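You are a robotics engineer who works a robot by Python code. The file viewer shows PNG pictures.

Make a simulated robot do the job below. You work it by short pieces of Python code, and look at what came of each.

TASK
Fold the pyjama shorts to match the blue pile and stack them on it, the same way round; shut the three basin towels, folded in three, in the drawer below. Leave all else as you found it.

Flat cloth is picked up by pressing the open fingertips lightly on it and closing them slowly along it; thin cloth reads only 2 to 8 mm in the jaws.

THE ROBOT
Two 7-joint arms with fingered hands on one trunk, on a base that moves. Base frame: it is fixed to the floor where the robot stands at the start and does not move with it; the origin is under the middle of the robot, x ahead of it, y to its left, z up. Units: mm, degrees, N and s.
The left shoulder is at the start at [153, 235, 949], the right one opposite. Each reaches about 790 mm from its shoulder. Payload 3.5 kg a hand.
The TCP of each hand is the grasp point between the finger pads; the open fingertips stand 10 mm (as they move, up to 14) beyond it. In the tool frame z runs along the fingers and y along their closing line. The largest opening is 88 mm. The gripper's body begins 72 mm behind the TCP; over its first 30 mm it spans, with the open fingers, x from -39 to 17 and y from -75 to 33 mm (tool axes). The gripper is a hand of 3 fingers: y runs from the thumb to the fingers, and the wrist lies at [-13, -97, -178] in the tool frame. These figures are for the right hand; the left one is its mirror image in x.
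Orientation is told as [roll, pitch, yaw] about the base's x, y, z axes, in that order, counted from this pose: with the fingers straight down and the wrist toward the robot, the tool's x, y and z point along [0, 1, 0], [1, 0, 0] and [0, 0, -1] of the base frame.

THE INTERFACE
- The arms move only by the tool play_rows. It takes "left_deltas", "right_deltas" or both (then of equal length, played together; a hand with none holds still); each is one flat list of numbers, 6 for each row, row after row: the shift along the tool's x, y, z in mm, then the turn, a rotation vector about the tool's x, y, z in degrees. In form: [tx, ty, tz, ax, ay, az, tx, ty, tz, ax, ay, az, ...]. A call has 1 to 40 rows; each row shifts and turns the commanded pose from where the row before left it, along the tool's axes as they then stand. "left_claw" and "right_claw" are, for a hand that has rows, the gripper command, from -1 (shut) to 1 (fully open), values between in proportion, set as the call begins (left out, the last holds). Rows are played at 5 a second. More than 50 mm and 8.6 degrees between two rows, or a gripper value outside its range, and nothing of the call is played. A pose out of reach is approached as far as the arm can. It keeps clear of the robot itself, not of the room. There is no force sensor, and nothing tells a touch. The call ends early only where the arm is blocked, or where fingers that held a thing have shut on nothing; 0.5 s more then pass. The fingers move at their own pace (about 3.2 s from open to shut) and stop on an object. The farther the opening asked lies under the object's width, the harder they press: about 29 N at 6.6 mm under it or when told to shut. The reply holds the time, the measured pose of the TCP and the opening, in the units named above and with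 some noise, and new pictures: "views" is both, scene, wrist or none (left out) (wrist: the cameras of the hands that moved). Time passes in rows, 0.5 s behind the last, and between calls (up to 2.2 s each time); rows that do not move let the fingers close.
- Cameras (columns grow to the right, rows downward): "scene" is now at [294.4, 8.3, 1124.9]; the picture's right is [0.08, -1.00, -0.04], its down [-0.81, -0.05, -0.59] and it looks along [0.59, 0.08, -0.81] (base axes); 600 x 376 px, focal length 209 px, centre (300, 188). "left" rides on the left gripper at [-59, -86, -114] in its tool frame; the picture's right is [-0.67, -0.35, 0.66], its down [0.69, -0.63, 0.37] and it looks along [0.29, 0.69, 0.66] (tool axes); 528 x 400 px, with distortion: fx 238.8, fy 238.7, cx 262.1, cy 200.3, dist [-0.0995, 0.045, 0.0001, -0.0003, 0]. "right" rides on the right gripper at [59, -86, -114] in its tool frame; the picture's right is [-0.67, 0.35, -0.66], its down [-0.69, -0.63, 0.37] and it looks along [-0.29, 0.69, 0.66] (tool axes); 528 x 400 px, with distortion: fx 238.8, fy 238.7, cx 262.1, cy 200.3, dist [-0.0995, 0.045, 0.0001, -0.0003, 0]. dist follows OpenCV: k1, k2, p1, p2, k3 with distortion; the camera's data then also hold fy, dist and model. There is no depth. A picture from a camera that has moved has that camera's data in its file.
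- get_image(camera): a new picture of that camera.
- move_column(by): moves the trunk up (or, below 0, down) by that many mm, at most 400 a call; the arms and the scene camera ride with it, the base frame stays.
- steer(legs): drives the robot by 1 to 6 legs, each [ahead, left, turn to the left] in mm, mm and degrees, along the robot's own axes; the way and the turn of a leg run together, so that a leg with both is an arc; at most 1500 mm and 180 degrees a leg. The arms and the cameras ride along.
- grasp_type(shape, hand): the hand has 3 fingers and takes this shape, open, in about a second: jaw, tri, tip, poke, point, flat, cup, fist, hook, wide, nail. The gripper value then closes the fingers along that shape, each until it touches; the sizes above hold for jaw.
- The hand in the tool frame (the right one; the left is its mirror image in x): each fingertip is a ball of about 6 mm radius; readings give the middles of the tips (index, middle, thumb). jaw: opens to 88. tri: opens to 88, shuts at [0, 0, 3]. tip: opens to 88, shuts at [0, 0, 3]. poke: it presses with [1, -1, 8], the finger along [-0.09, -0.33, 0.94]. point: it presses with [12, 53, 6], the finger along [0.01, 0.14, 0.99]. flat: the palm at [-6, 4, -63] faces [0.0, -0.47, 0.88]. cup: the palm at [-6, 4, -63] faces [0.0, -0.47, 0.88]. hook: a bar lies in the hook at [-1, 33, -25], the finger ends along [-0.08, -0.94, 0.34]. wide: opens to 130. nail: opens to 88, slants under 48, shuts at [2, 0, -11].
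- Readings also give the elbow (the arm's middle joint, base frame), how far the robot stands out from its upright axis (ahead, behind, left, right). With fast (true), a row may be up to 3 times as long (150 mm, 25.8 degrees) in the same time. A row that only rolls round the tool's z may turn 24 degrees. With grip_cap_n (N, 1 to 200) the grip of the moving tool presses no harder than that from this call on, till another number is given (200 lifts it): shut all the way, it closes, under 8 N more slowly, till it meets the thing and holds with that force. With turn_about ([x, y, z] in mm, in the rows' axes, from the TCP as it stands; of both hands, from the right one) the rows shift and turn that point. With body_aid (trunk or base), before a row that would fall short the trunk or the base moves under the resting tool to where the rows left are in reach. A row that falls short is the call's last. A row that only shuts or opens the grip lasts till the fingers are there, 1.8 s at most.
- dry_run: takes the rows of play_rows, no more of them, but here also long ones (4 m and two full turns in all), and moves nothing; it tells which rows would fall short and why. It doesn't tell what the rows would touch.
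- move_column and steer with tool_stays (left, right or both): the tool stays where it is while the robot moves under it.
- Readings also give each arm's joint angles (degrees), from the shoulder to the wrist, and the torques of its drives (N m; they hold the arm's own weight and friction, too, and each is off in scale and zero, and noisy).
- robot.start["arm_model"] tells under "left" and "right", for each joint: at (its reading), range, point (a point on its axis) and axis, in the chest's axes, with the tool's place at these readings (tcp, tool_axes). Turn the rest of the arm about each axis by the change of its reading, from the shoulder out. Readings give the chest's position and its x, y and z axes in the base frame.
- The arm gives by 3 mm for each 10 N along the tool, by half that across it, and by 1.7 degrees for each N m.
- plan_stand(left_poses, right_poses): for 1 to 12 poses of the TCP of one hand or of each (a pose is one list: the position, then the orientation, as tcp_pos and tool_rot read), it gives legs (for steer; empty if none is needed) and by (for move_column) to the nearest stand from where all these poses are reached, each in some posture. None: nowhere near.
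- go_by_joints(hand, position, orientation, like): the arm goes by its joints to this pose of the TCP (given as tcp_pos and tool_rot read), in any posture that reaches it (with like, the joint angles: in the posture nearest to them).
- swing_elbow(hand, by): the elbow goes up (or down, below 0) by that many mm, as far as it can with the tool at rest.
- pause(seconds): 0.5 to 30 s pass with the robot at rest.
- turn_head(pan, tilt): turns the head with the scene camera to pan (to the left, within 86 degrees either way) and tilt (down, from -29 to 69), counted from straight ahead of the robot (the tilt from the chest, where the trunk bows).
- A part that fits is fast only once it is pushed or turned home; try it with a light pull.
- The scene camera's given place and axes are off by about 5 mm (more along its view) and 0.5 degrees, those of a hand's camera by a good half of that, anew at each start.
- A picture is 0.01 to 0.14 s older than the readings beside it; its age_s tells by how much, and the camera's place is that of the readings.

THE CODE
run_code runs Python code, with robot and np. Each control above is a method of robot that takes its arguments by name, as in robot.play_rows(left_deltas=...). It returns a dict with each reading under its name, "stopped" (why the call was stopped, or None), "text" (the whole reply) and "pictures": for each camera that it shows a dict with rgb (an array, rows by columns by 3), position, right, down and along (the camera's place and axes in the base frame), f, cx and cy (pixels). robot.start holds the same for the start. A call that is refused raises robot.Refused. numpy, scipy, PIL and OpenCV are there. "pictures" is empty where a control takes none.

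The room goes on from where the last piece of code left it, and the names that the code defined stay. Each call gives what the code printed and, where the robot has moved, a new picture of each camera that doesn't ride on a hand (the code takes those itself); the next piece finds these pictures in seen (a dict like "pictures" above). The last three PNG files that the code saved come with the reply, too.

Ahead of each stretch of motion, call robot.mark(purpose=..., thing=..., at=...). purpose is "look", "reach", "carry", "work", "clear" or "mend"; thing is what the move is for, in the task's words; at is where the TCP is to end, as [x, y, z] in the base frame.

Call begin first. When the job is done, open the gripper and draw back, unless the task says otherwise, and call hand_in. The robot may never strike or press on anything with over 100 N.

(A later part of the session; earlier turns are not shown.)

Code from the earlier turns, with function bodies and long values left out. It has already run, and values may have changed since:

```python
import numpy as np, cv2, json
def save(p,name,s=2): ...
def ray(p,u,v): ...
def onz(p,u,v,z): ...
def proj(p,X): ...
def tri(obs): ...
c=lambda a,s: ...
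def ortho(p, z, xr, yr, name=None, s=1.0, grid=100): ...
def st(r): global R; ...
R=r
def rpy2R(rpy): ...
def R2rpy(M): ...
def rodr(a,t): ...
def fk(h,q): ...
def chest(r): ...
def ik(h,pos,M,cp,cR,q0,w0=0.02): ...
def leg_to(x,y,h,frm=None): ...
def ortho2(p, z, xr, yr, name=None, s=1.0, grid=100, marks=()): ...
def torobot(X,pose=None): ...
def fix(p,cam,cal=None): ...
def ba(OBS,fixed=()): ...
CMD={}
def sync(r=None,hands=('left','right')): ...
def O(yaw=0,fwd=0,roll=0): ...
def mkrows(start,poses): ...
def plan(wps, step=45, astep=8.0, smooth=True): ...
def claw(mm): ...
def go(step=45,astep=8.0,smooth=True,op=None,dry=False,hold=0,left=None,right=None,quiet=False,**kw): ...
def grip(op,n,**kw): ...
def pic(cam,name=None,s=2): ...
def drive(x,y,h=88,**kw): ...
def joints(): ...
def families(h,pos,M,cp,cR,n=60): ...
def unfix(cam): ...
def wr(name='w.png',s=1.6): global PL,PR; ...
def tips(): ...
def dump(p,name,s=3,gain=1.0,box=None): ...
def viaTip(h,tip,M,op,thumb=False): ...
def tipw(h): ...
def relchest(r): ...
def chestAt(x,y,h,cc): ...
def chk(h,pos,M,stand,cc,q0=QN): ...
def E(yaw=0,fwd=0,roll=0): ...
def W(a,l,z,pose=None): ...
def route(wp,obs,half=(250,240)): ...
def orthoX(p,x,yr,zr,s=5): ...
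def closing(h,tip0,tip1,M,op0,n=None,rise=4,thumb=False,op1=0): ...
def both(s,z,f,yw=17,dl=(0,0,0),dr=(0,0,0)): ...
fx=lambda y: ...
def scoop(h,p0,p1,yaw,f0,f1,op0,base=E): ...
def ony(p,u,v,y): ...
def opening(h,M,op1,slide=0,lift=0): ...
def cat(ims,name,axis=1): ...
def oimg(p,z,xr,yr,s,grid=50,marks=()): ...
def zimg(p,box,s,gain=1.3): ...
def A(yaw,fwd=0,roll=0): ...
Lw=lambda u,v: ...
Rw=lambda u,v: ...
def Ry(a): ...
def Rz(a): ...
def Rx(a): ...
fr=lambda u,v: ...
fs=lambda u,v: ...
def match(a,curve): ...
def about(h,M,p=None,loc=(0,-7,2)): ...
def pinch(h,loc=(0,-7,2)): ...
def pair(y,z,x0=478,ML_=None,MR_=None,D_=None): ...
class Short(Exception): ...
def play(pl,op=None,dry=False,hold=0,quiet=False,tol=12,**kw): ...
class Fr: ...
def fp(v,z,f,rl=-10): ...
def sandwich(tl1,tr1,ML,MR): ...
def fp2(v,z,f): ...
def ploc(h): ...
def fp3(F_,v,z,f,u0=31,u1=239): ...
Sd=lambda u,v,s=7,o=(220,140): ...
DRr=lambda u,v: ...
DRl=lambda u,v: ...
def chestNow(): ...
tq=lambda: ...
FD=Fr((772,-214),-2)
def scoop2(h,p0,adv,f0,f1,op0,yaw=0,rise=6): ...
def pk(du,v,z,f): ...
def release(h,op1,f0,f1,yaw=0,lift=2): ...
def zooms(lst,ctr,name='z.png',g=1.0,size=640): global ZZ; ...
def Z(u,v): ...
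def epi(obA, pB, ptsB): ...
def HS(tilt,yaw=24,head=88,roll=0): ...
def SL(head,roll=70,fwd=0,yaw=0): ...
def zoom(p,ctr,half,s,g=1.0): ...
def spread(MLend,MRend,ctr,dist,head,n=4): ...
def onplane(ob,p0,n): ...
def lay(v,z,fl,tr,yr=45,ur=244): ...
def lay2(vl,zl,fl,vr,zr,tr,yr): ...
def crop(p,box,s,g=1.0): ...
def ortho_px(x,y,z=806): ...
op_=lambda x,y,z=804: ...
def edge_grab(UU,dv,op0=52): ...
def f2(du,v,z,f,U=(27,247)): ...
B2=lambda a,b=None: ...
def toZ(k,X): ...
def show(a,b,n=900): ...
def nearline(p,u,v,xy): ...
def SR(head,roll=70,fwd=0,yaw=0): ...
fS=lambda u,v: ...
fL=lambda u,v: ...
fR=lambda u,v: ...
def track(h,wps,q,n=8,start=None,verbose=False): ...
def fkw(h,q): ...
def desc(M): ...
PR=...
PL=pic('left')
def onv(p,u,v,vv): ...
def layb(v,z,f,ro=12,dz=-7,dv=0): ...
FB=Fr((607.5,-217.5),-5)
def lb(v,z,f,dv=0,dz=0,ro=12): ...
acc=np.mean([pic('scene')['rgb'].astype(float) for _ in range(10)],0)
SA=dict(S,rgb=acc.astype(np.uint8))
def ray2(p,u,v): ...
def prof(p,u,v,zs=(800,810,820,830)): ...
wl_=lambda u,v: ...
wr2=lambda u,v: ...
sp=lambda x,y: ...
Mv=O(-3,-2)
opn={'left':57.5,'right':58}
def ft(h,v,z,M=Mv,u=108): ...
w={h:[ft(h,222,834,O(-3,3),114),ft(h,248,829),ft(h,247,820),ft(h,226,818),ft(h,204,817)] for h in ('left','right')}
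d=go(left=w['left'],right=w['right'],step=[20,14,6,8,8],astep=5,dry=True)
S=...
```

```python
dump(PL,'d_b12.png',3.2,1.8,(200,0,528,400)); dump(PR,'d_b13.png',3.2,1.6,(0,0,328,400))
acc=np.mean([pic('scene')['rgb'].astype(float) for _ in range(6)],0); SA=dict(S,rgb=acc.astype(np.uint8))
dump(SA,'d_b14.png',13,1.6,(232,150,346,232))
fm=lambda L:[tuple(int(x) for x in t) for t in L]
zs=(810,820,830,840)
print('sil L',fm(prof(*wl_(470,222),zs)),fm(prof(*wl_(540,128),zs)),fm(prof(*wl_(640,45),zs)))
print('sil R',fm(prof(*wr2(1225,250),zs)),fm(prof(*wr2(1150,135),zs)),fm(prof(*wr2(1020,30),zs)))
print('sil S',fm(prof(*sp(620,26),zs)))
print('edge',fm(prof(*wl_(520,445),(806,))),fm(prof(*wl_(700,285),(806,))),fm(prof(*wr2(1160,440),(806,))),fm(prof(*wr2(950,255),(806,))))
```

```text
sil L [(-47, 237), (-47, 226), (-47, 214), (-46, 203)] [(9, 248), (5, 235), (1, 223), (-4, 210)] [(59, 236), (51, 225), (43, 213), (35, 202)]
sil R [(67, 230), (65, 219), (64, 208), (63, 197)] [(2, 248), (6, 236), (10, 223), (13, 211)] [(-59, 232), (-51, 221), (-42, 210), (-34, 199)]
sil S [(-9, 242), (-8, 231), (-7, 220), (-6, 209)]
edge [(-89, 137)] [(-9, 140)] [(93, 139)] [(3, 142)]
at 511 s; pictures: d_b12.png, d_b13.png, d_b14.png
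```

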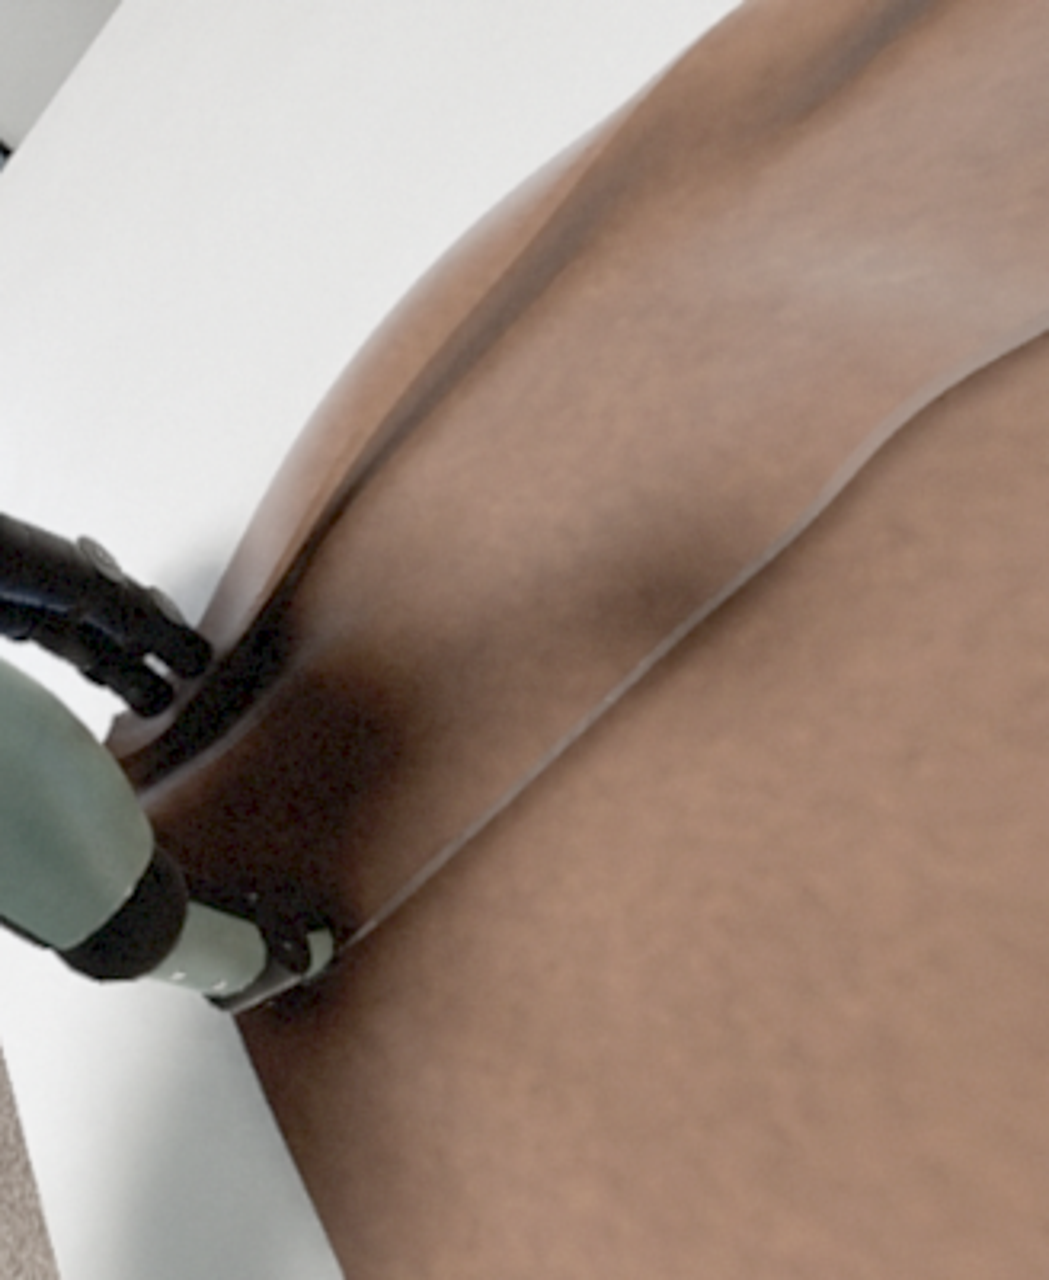

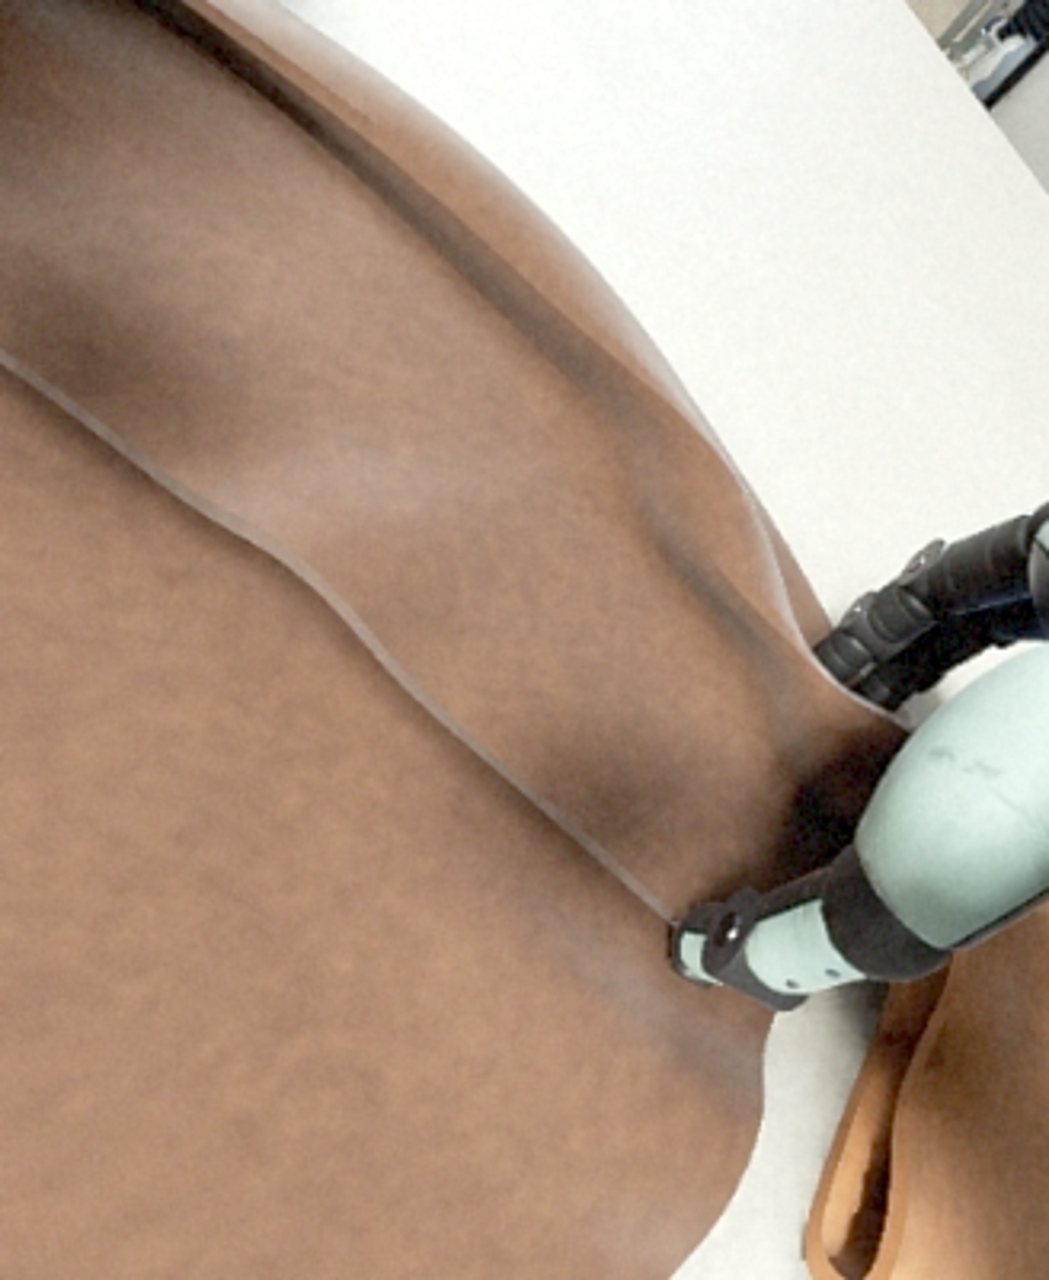

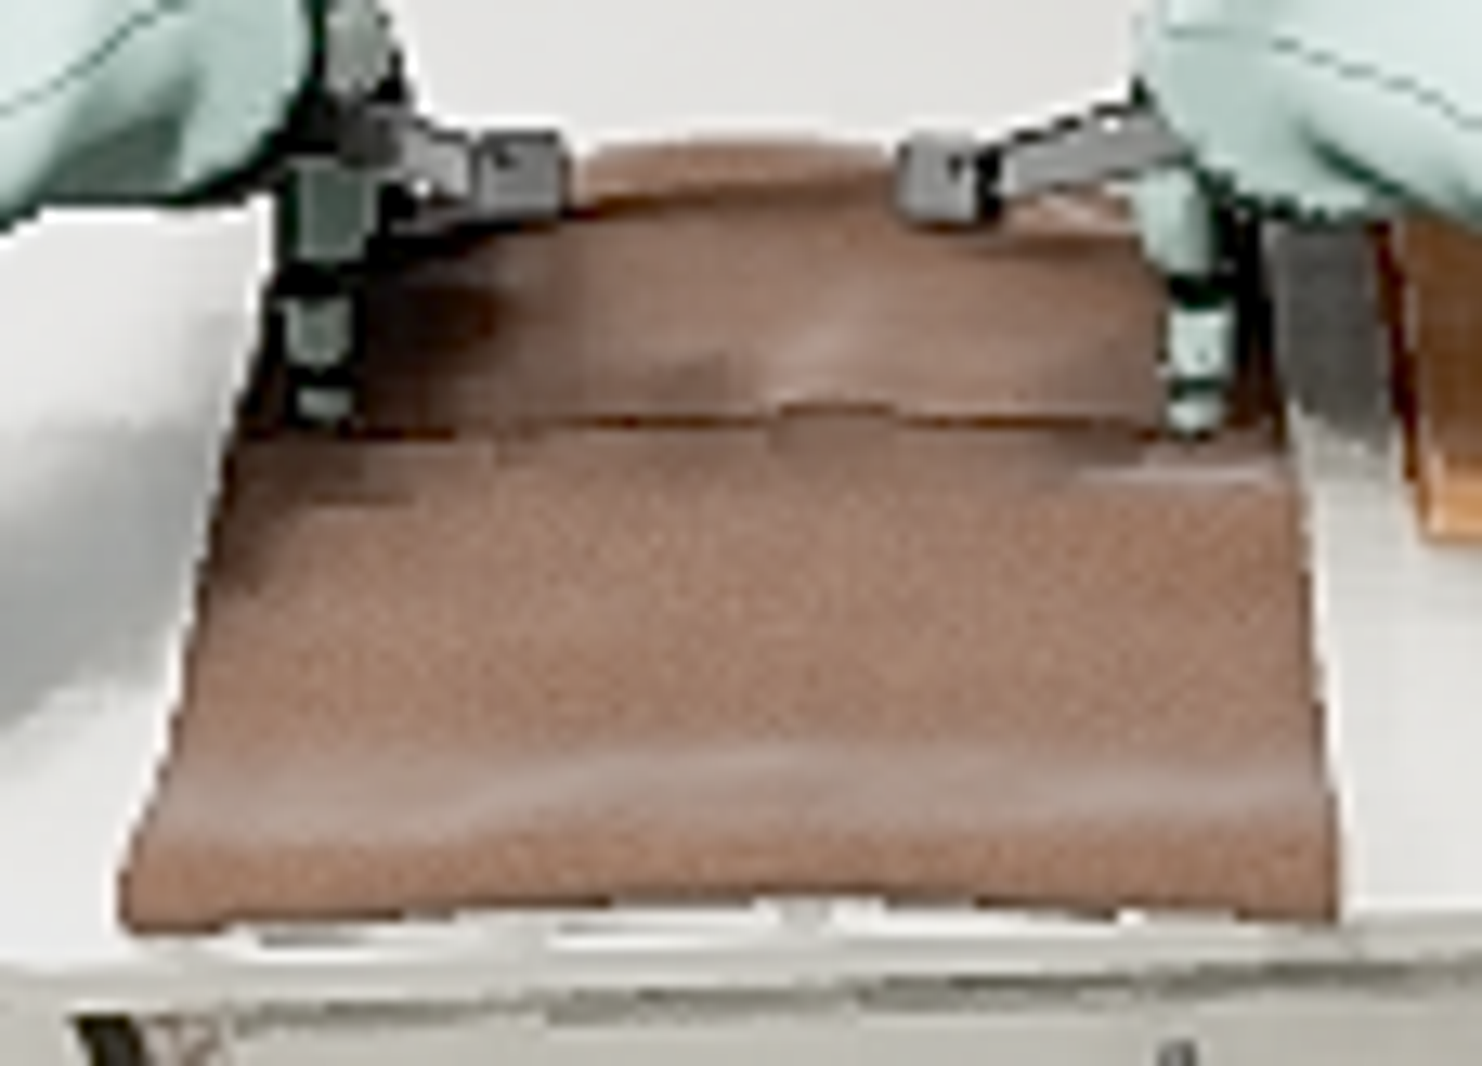

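```python
Ms=O(-3,9); ub={'left':-112,'right':112}
def th(h,v,z,M=Ms,du=0): return viaTip(h,FB(ub[h]+du,v,z),M,opn[h],True)
fw={'left':64,'right':74}
w={h:[(CMD[h][0]+[0,3,16],O(-3,2)),th(h,90,822),th(h,84,807),th(h,84+fw[h],807,du=-5)] for h in ub}
d=go(left=w['left'],right=w['right'],step=[9,20,6,10],astep=5,smooth=False,dry=True)
if 'every row' in d['text']:
    robot.mark(purpose='mend',thing='tucked-under end of the brown basin towel',at=[float(x) for x in w['left'][-1][0]])
    r=go(left=w['left'],right=w['right'],step=[9,20,6,10],astep=5,smooth=False); print([FB.inv(tipw(h)[2]) for h in w])
    S=pic('scene'); wr('w_b15.png'); ortho2(S,804,(400,850),(-320,130),'o_b8.png',2.4,50)
```

```text
DRY 16 every row is in reach
left fingertips at the last pose, as now bent (base frame): [[517.0, 11.0, 816.0], [503.0, 12.0, 816.0], [505.0, -59.0, 806.0]]
right fingertips at the last pose, as now bent (base frame): [[731.0, 1.0, 817.0], [745.0, 0.0, 817.0], [729.0, -69.0, 806.0]]
t: 514.8 | stopped: None | left_tcp_pos: [509.3, -24.7, 815.2] | left_tool_rot: [-0.2, -9.0, 84.9] | left_opening: 24.6 | right_tcp_pos: [732.7, -35.4, 816.3] | right_tool_rot: [0.1, -8.9, 84.8] | right_opening: 23.7 | robot x, y, heading: [597.6, -690.6, 88.0]
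[array([-114.6,  165.9,  810.4]), array([108.7, 176.2, 812.3])]
at 515 s; pictures: scene, w_b15.png, o_b8.png
```

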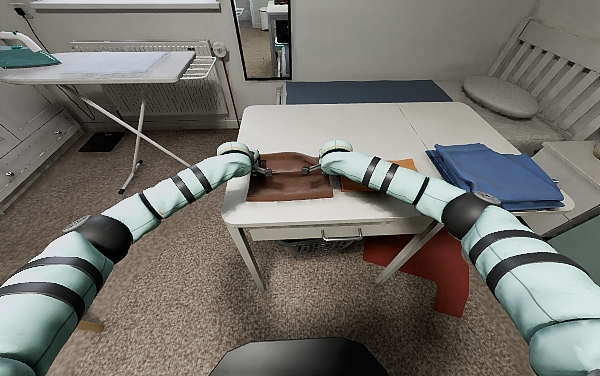

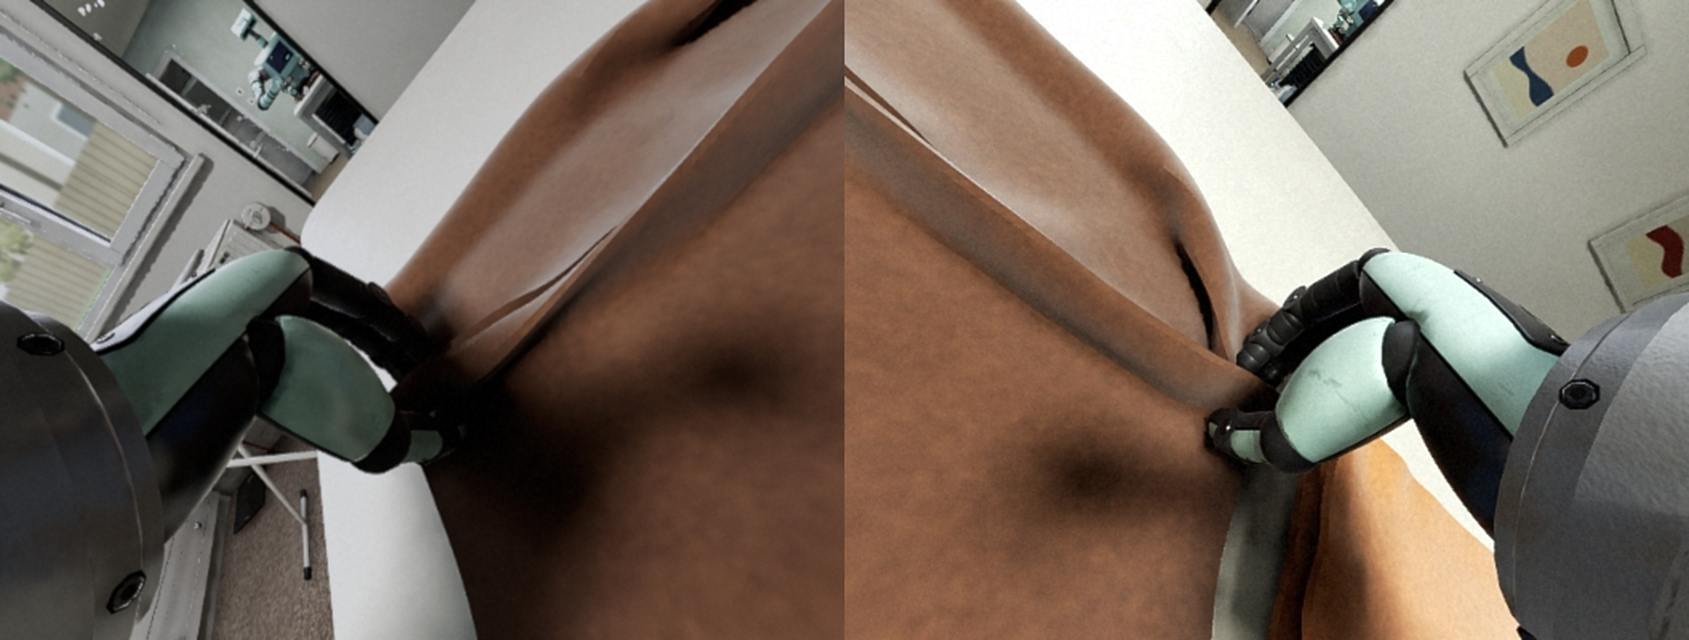

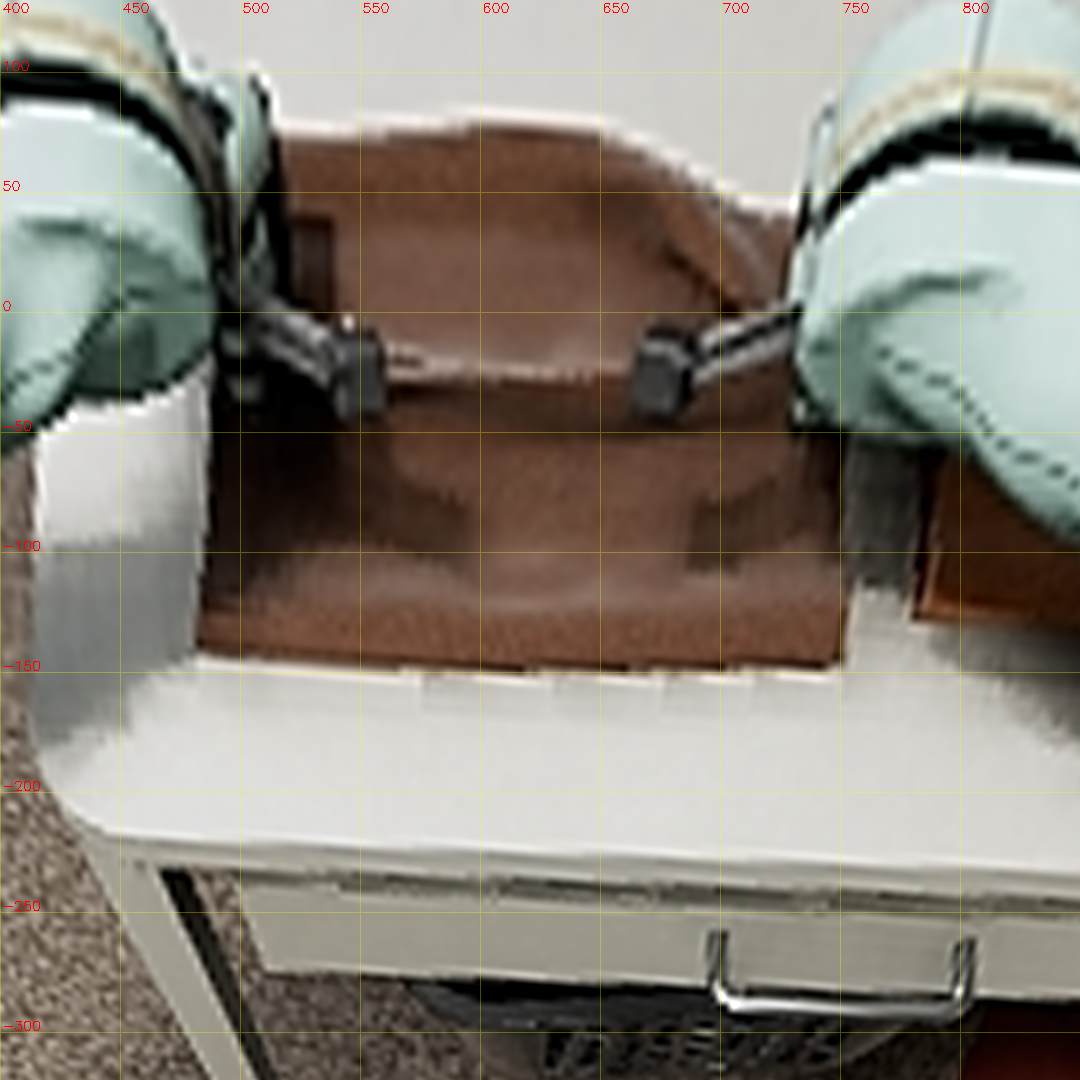

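```python
print(R['text'][:1100])
acc=np.mean([pic('scene')['rgb'].astype(float) for _ in range(10)],0); SA=dict(S,rgb=acc.astype(np.uint8))
dump(SA,'d_b15.png',14,1.6,(232,145,346,215))
```

```text
t: 514.8
left_tcp_pos: [509.3, -24.7, 815.2]
left_tool_rot: [-0.2, -9.0, 84.9]
left_opening: 24.6
left_shape: jaw
left_fingertips: [[-5.9, 15.9, 3.2], [9.4, 17.2, 2.7], [-0.1, -18.1, 2.0]]
left_joint angles: [63.7, 34.2, -52.2, 78.2, 45.0, -71.4, 75.2]
left_joint torques: [11.61, 4.41, 4.48, 2.05, -0.22, 0.12, 0.06]
left_elbow: [279.0, -349.0, 986.0]
right_tcp_pos: [732.7, -35.4, 816.3]
right_tool_rot: [0.1, -8.9, 84.8]
right_opening: 23.7
right_shape: jaw
right_fingertips: [[3.8, 13.7, 0.2], [-9.4, 17.1, 2.8], [0.1, -16.5, 1.5]]
right_joint angles: [68.0, 34.1, -59.2, 78.0, 46.1, -76.2, 88.0]
right_joint torques: [12.03, 4.32, 4.22, 1.63, -0.06, 0.06, 0.07]
right_elbow: [939.0, -362.0, 1002.0]
left joints allow a turn about the tool's z of: [90.0, -80.0]
right joints allow a turn about the tool's z of: [80.0, -90.0]
trunk travel left (down, up): [-199.0, 256.0]
robot x, y, heading: [597.6, -690.6, 88.0]
stands out: [710.0, 250.0, 410.0, 400.0]
chest position: [601.1, -669.2, 1120.1]
chest axes: [[0.0363, 0.9838, -0.1755], [-0.9993, 0.0368, -0.0001], [0.0063, 0.1754, 0.9845]]
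head pa
at 515 s; pictures: d_b15.png
```

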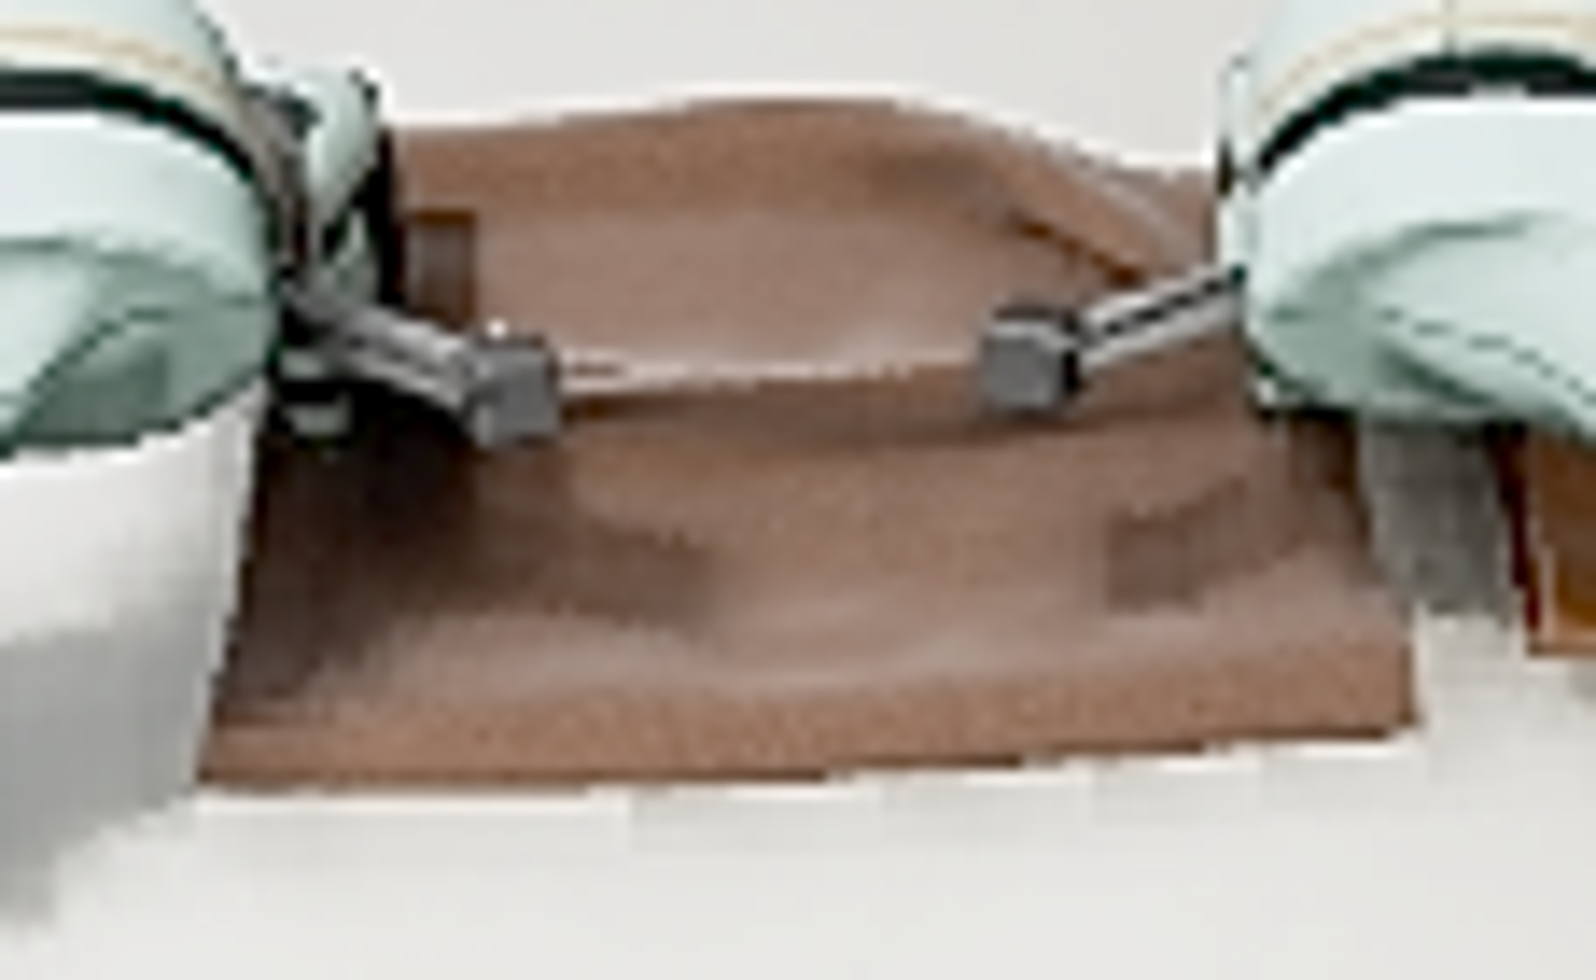

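```python
robot.mark(purpose='mend',thing='tucked-under end of the brown basin towel: lift it so that it drops open',at=[float(x) for x in FD(-266,70,940)])
pl={h:[(CMD[h][0]+[0,0,dz],CMD[h][1]) for dz in (0,0,0,0.5,1,1.5)] for h in ('left','right')}
r=play(pl,op=B2(0),hold=1); tips()
uP={h:FD.inv(CMD[h][0])[0] for h in pl}; print({h:FD.inv(CMD[h][0]) for h in pl})
def rk(v,z,f=12,dv=0): return (FD(uP['left'],v+dv,z),O(0,f)),(FD(uP['right'],v,z),O(0,f))
w=[rk(165,845,10),rk(130,895,14)]
r=go(left=[a for a,b in w],right=[b for a,b in w],step=[12,17]); tips()
S=pic('scene'); wr('w_b16.png'); dump(S,'d_b16.png',9,1.5,(215,115,355,235))
```

```text
t: 517.0 | stopped: None | left_tcp_pos: [509.5, -24.5, 815.9] | left_tool_rot: [-0.2, -9.1, 84.9] | left_opening: 6.4 | right_tcp_pos: [732.8, -34.6, 817.9] | right_tool_rot: [0.1, -9.0, 84.7] | right_opening: 6.7 | robot x, y, heading: [597.6, -690.6, 88.0]
tips [[-5.4, 7.1, 2.6], [10.1, 7.4, 2.5], [-0.8, -6.1, 0.0]] [[5.1, 8.3, 3.1], [-9.3, 9.5, 2.8], [-1.5, -8.0, 0.8]]
{'left': array([-271.6,  179.1,  816. ]), 'right': array([-47.3, 177.6, 816. ])}
t: 519.0 | stopped: None | left_tcp_pos: [507.0, -73.3, 894.2] | left_tool_rot: [-0.1, -14.1, 87.8] | left_opening: 3.6 | right_tcp_pos: [731.6, -81.6, 894.6] | right_tool_rot: [-0.1, -13.9, 88.0] | right_opening: 5.0 | robot x, y, heading: [597.6, -690.6, 88.0]
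tips [[-5.4, 7.1, 2.6], [9.7, 6.9, 3.2], [-1.5, -5.7, 0.4]] [[5.1, 8.3, 3.1], [-4.6, 8.9, 2.4], [-0.4, -6.5, 1.6]]
at 519 s; pictures: scene, w_b16.png, d_b16.png
```

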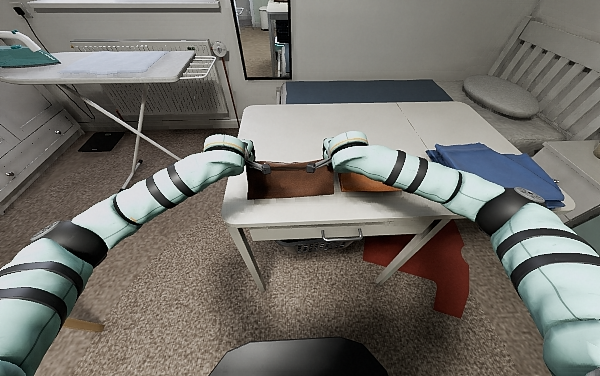

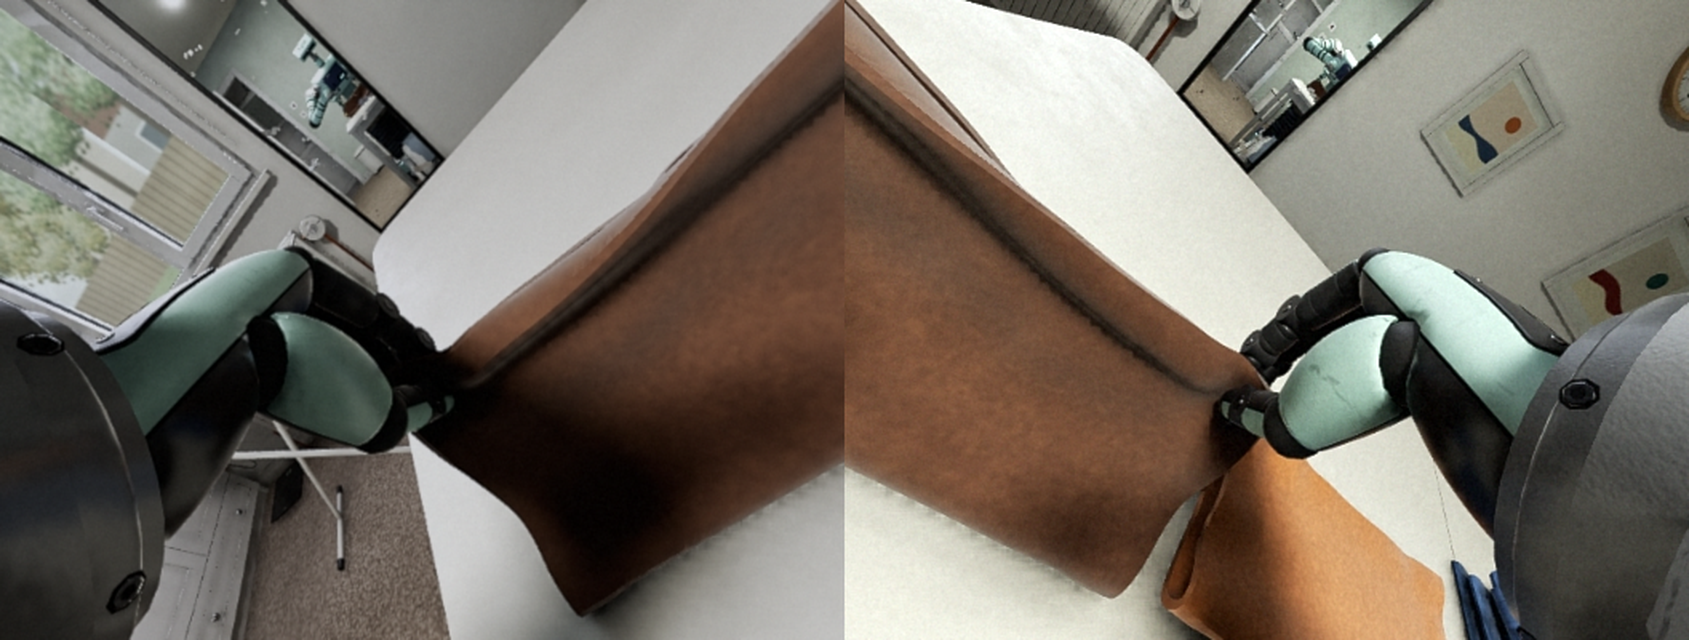

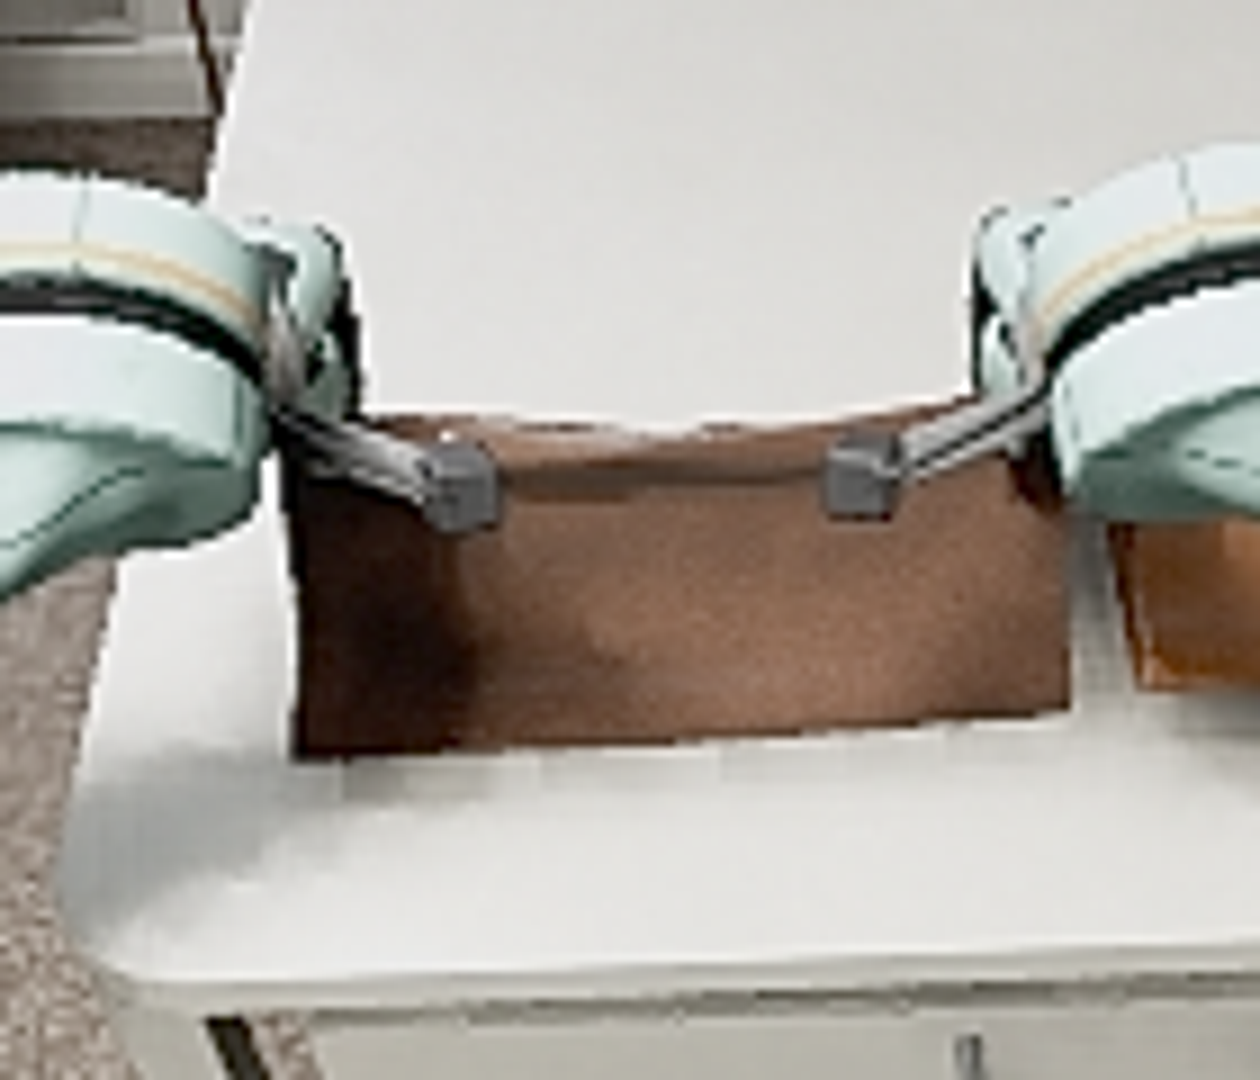

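```python
w=[rk(105,940,17),rk(55,968,20)]
d=go(left=[a for a,b in w],right=[b for a,b in w],step=18,dry=True)
r=go(left=[a for a,b in w],right=[b for a,b in w],step=[18,16],hold=1); tips()
S=pic('scene'); wr('w_b17.png'); dump(S,'d_b17.png',9,1.5,(215,115,355,235))
```

```text
DRY 7 every row is in reach
left fingertips at the last pose, as now bent (base frame): [[511.0, -141.0, 966.0], [495.0, -140.0, 966.0], [506.0, -153.0, 964.0]]
right fingertips at the last pose, as now bent (base frame): [[724.0, -148.0, 968.0], [734.0, -147.0, 968.0], [728.0, -162.0, 965.0]]
t: 521.7 | stopped: None | left_tcp_pos: [504.7, -148.1, 966.6] | left_tool_rot: [-0.3, -20.1, 88.0] | left_opening: 3.5 | right_tcp_pos: [729.2, -156.7, 967.3] | right_tool_rot: [0.1, -20.0, 88.0] | right_opening: 3.6 | robot x, y, heading: [597.6, -690.6, 88.0]
tips [[-5.4, 7.1, 2.6], [9.7, 6.9, 3.2], [-1.5, -5.7, 0.4]] [[4.8, 6.8, 3.8], [-5.1, 8.9, 4.0], [-0.4, -6.5, 1.6]]
at 522 s; pictures: scene, w_b17.png, d_b17.png
```

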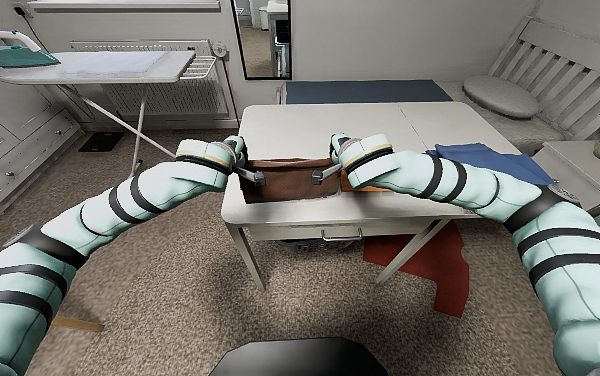

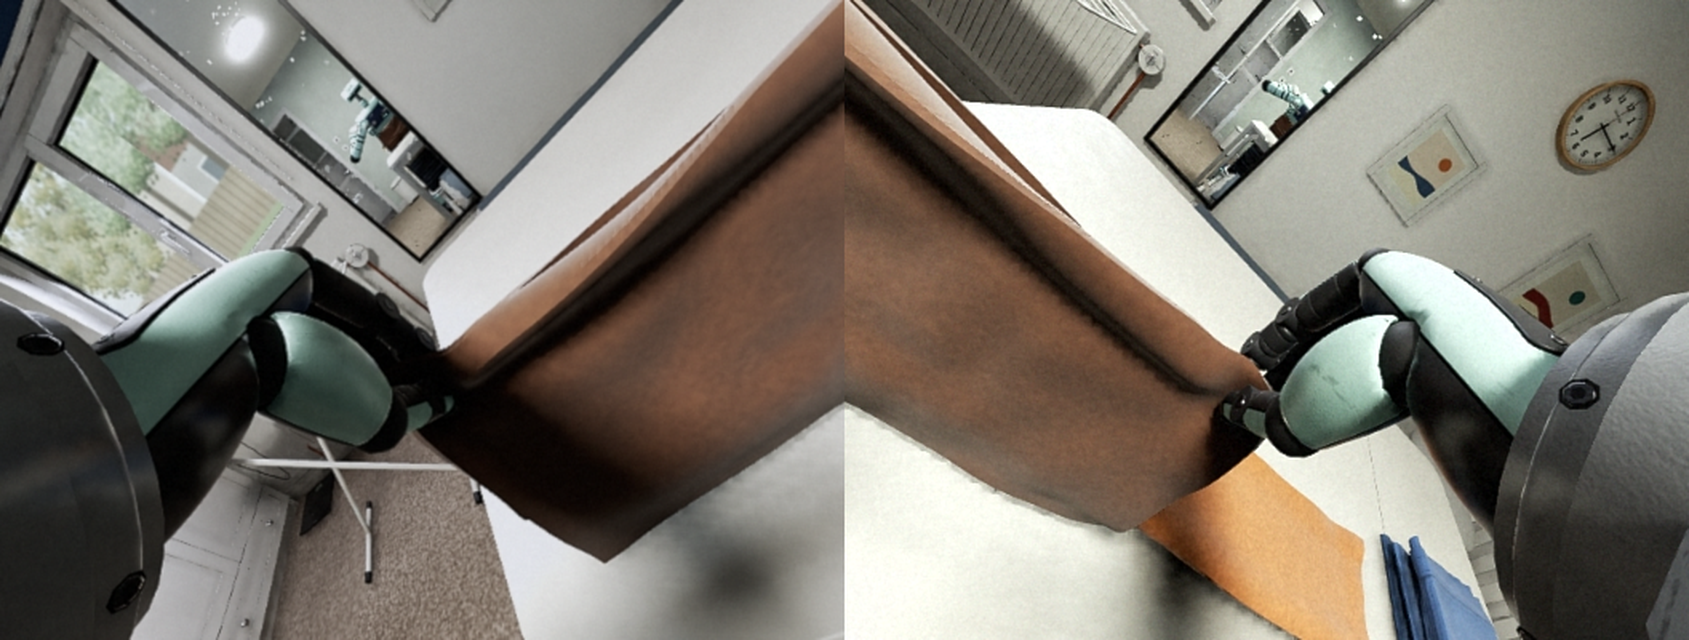

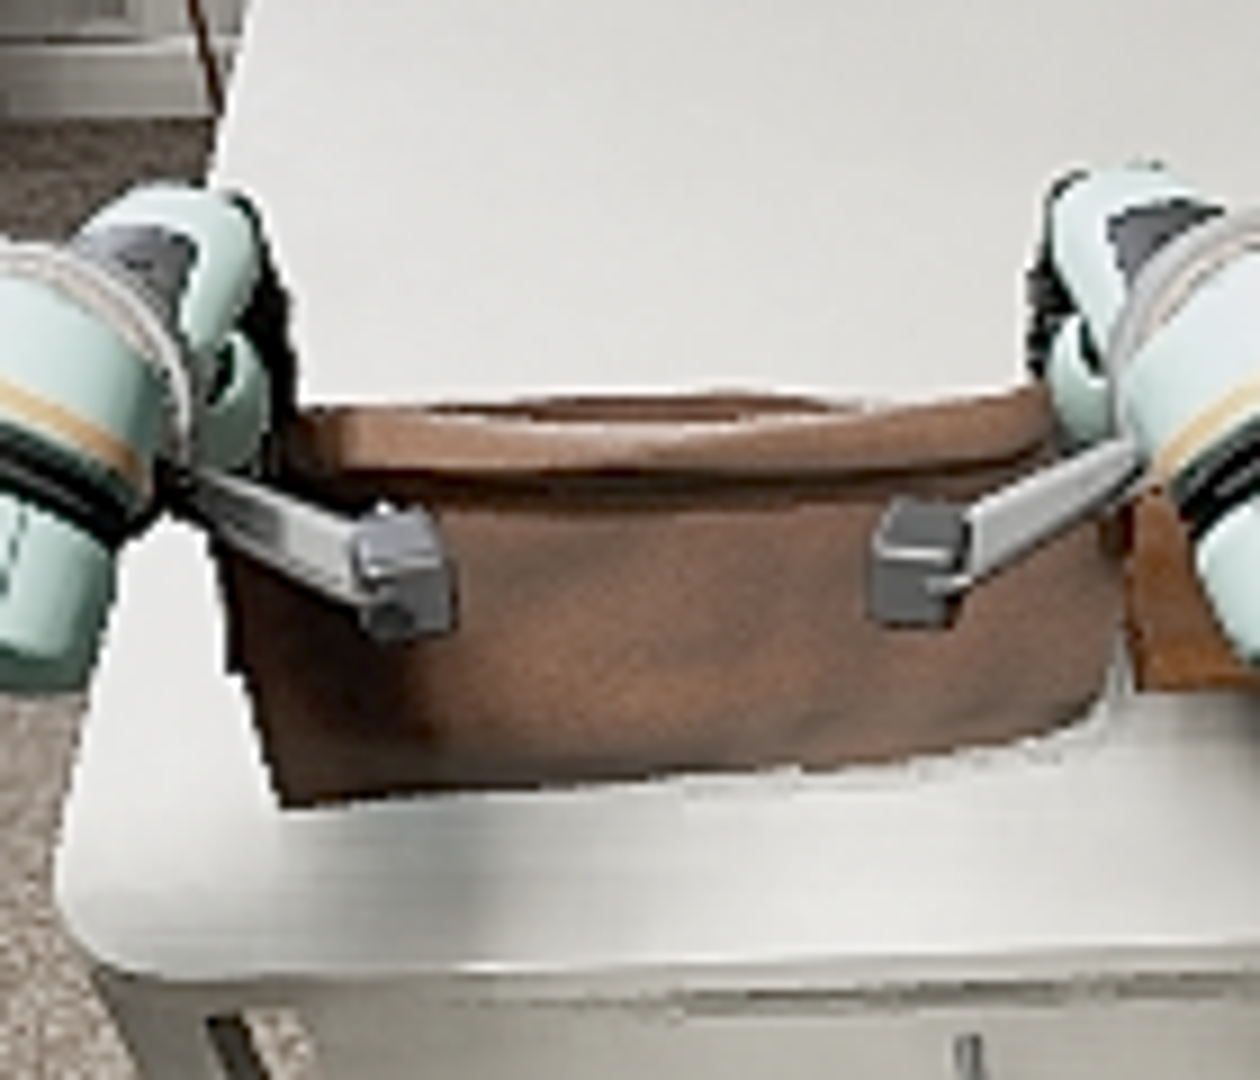

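```python
S=pic('scene'); wr('w_b18.png'); dump(S,'d_b18.png',9,1.5,(215,115,355,235))
fS=lambda u,v:(S,215+c(u,9),115+c(v,9)); wl_=lambda u,v:(PL,c(u,1.6),c(v,1.6)); wr2=lambda u,v:(PR,c(u,1.6)-528,c(v,1.6))
```

```text
at 523 s; pictures: w_b18.png, d_b18.png
```

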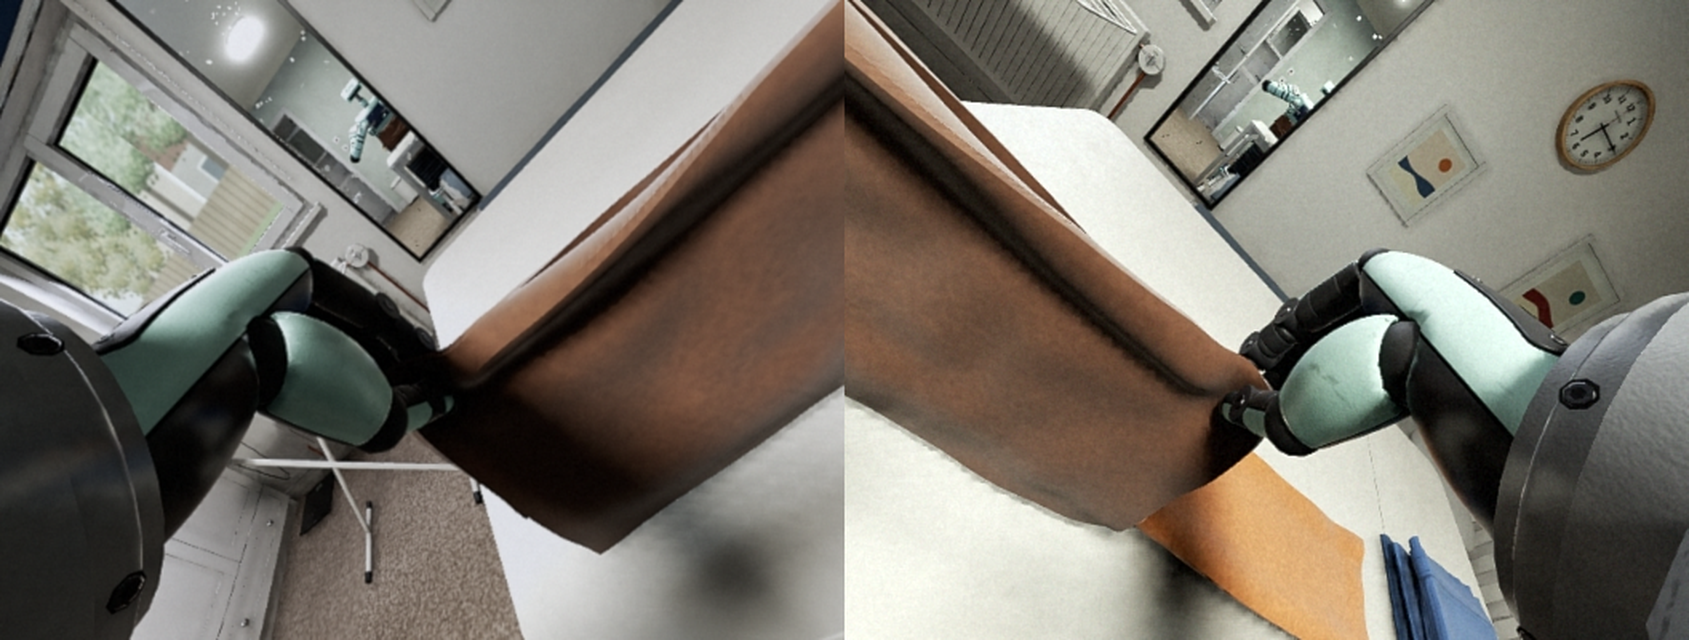

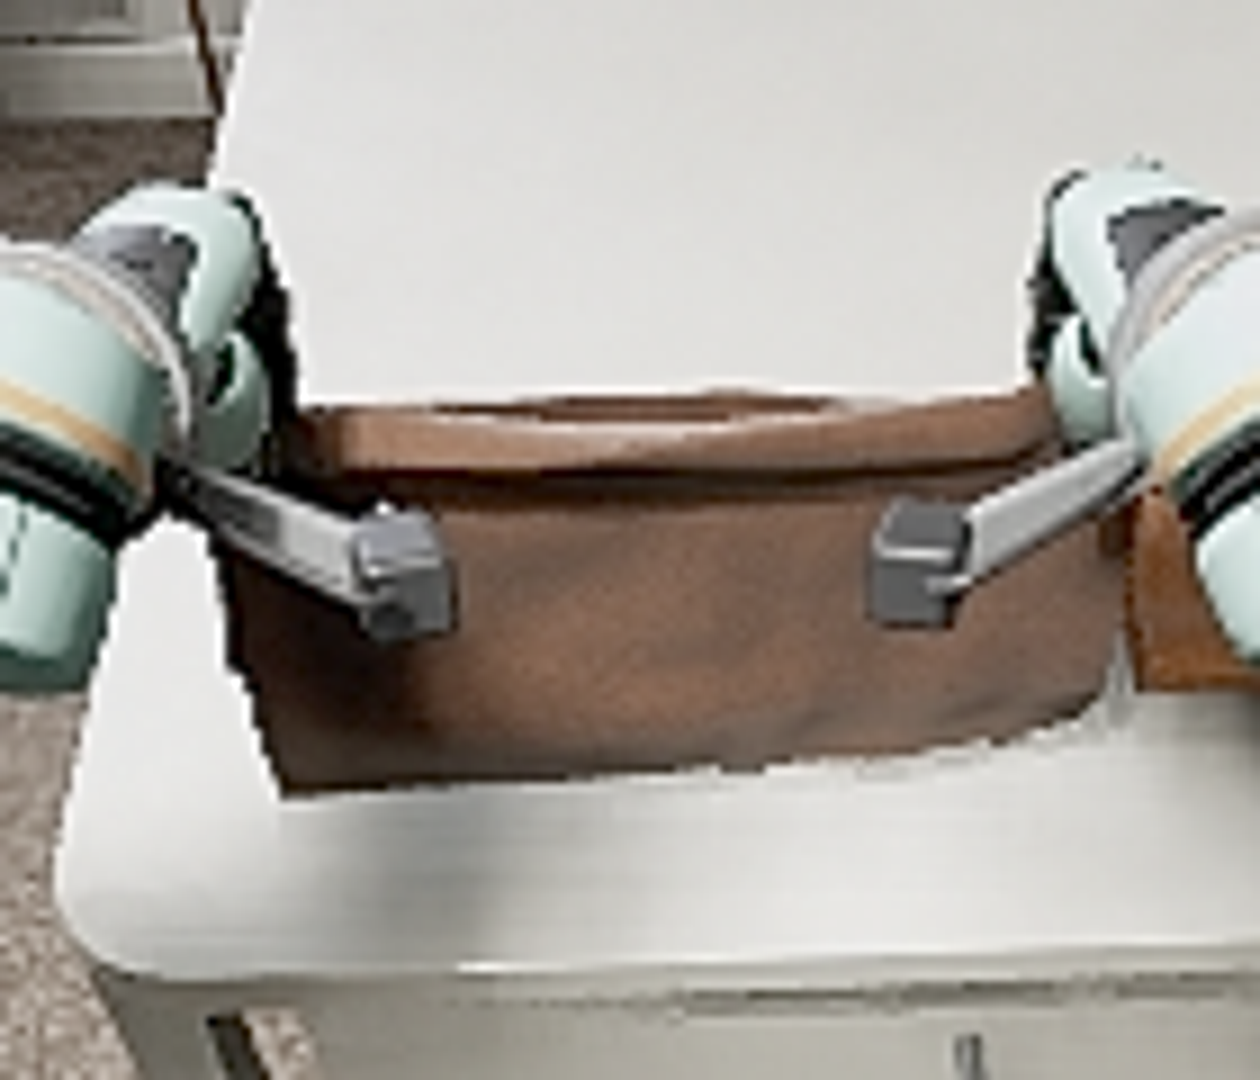

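```python
a=tri([fS(282,798),wl_(601,553)]); print('left',FD.inv(a[0]),a[1])
b=epi(wr2(1120,531),S,[fS(900,762),fS(1030,735),fS(1100,705),fS(1125,640)]); print('right',FD.inv(b[0]),b[1])
for q_ in ((700,485),(840,390)):
    b=epi(wl_(*q_),S,[fS(282,798),fS(560,783),fS(900,762)]); print('edge',FD.inv(b[0]),b[1])
for q_ in ((1030,503),(860,405)):
    b=epi(wr2(*q_),S,[fS(282,798),fS(560,783),fS(900,762),fS(1030,735)]); print('edge',FD.inv(b[0]),b[1])
b=tri([fS(228,665),wl_(527,517)]); print('loop',FD.inv(b[0]),b[1])
```

```text
left [-286.    40.4  822.2] [0.7, 0.7]
right [-17.9  52.5 845.4] 0.2
edge [-223.6   44.4  818.2] 0.6
edge [-145.7   50.   813. ] 0.0
edge [-61.5  54.1 816.1] 0.1
edge [-157.1   55.7  804. ] 0.6
loop [-287.5   38.1  891.3] [0.6, 0.6]
at 523 s; pictures: none, as the robot has not moved
```

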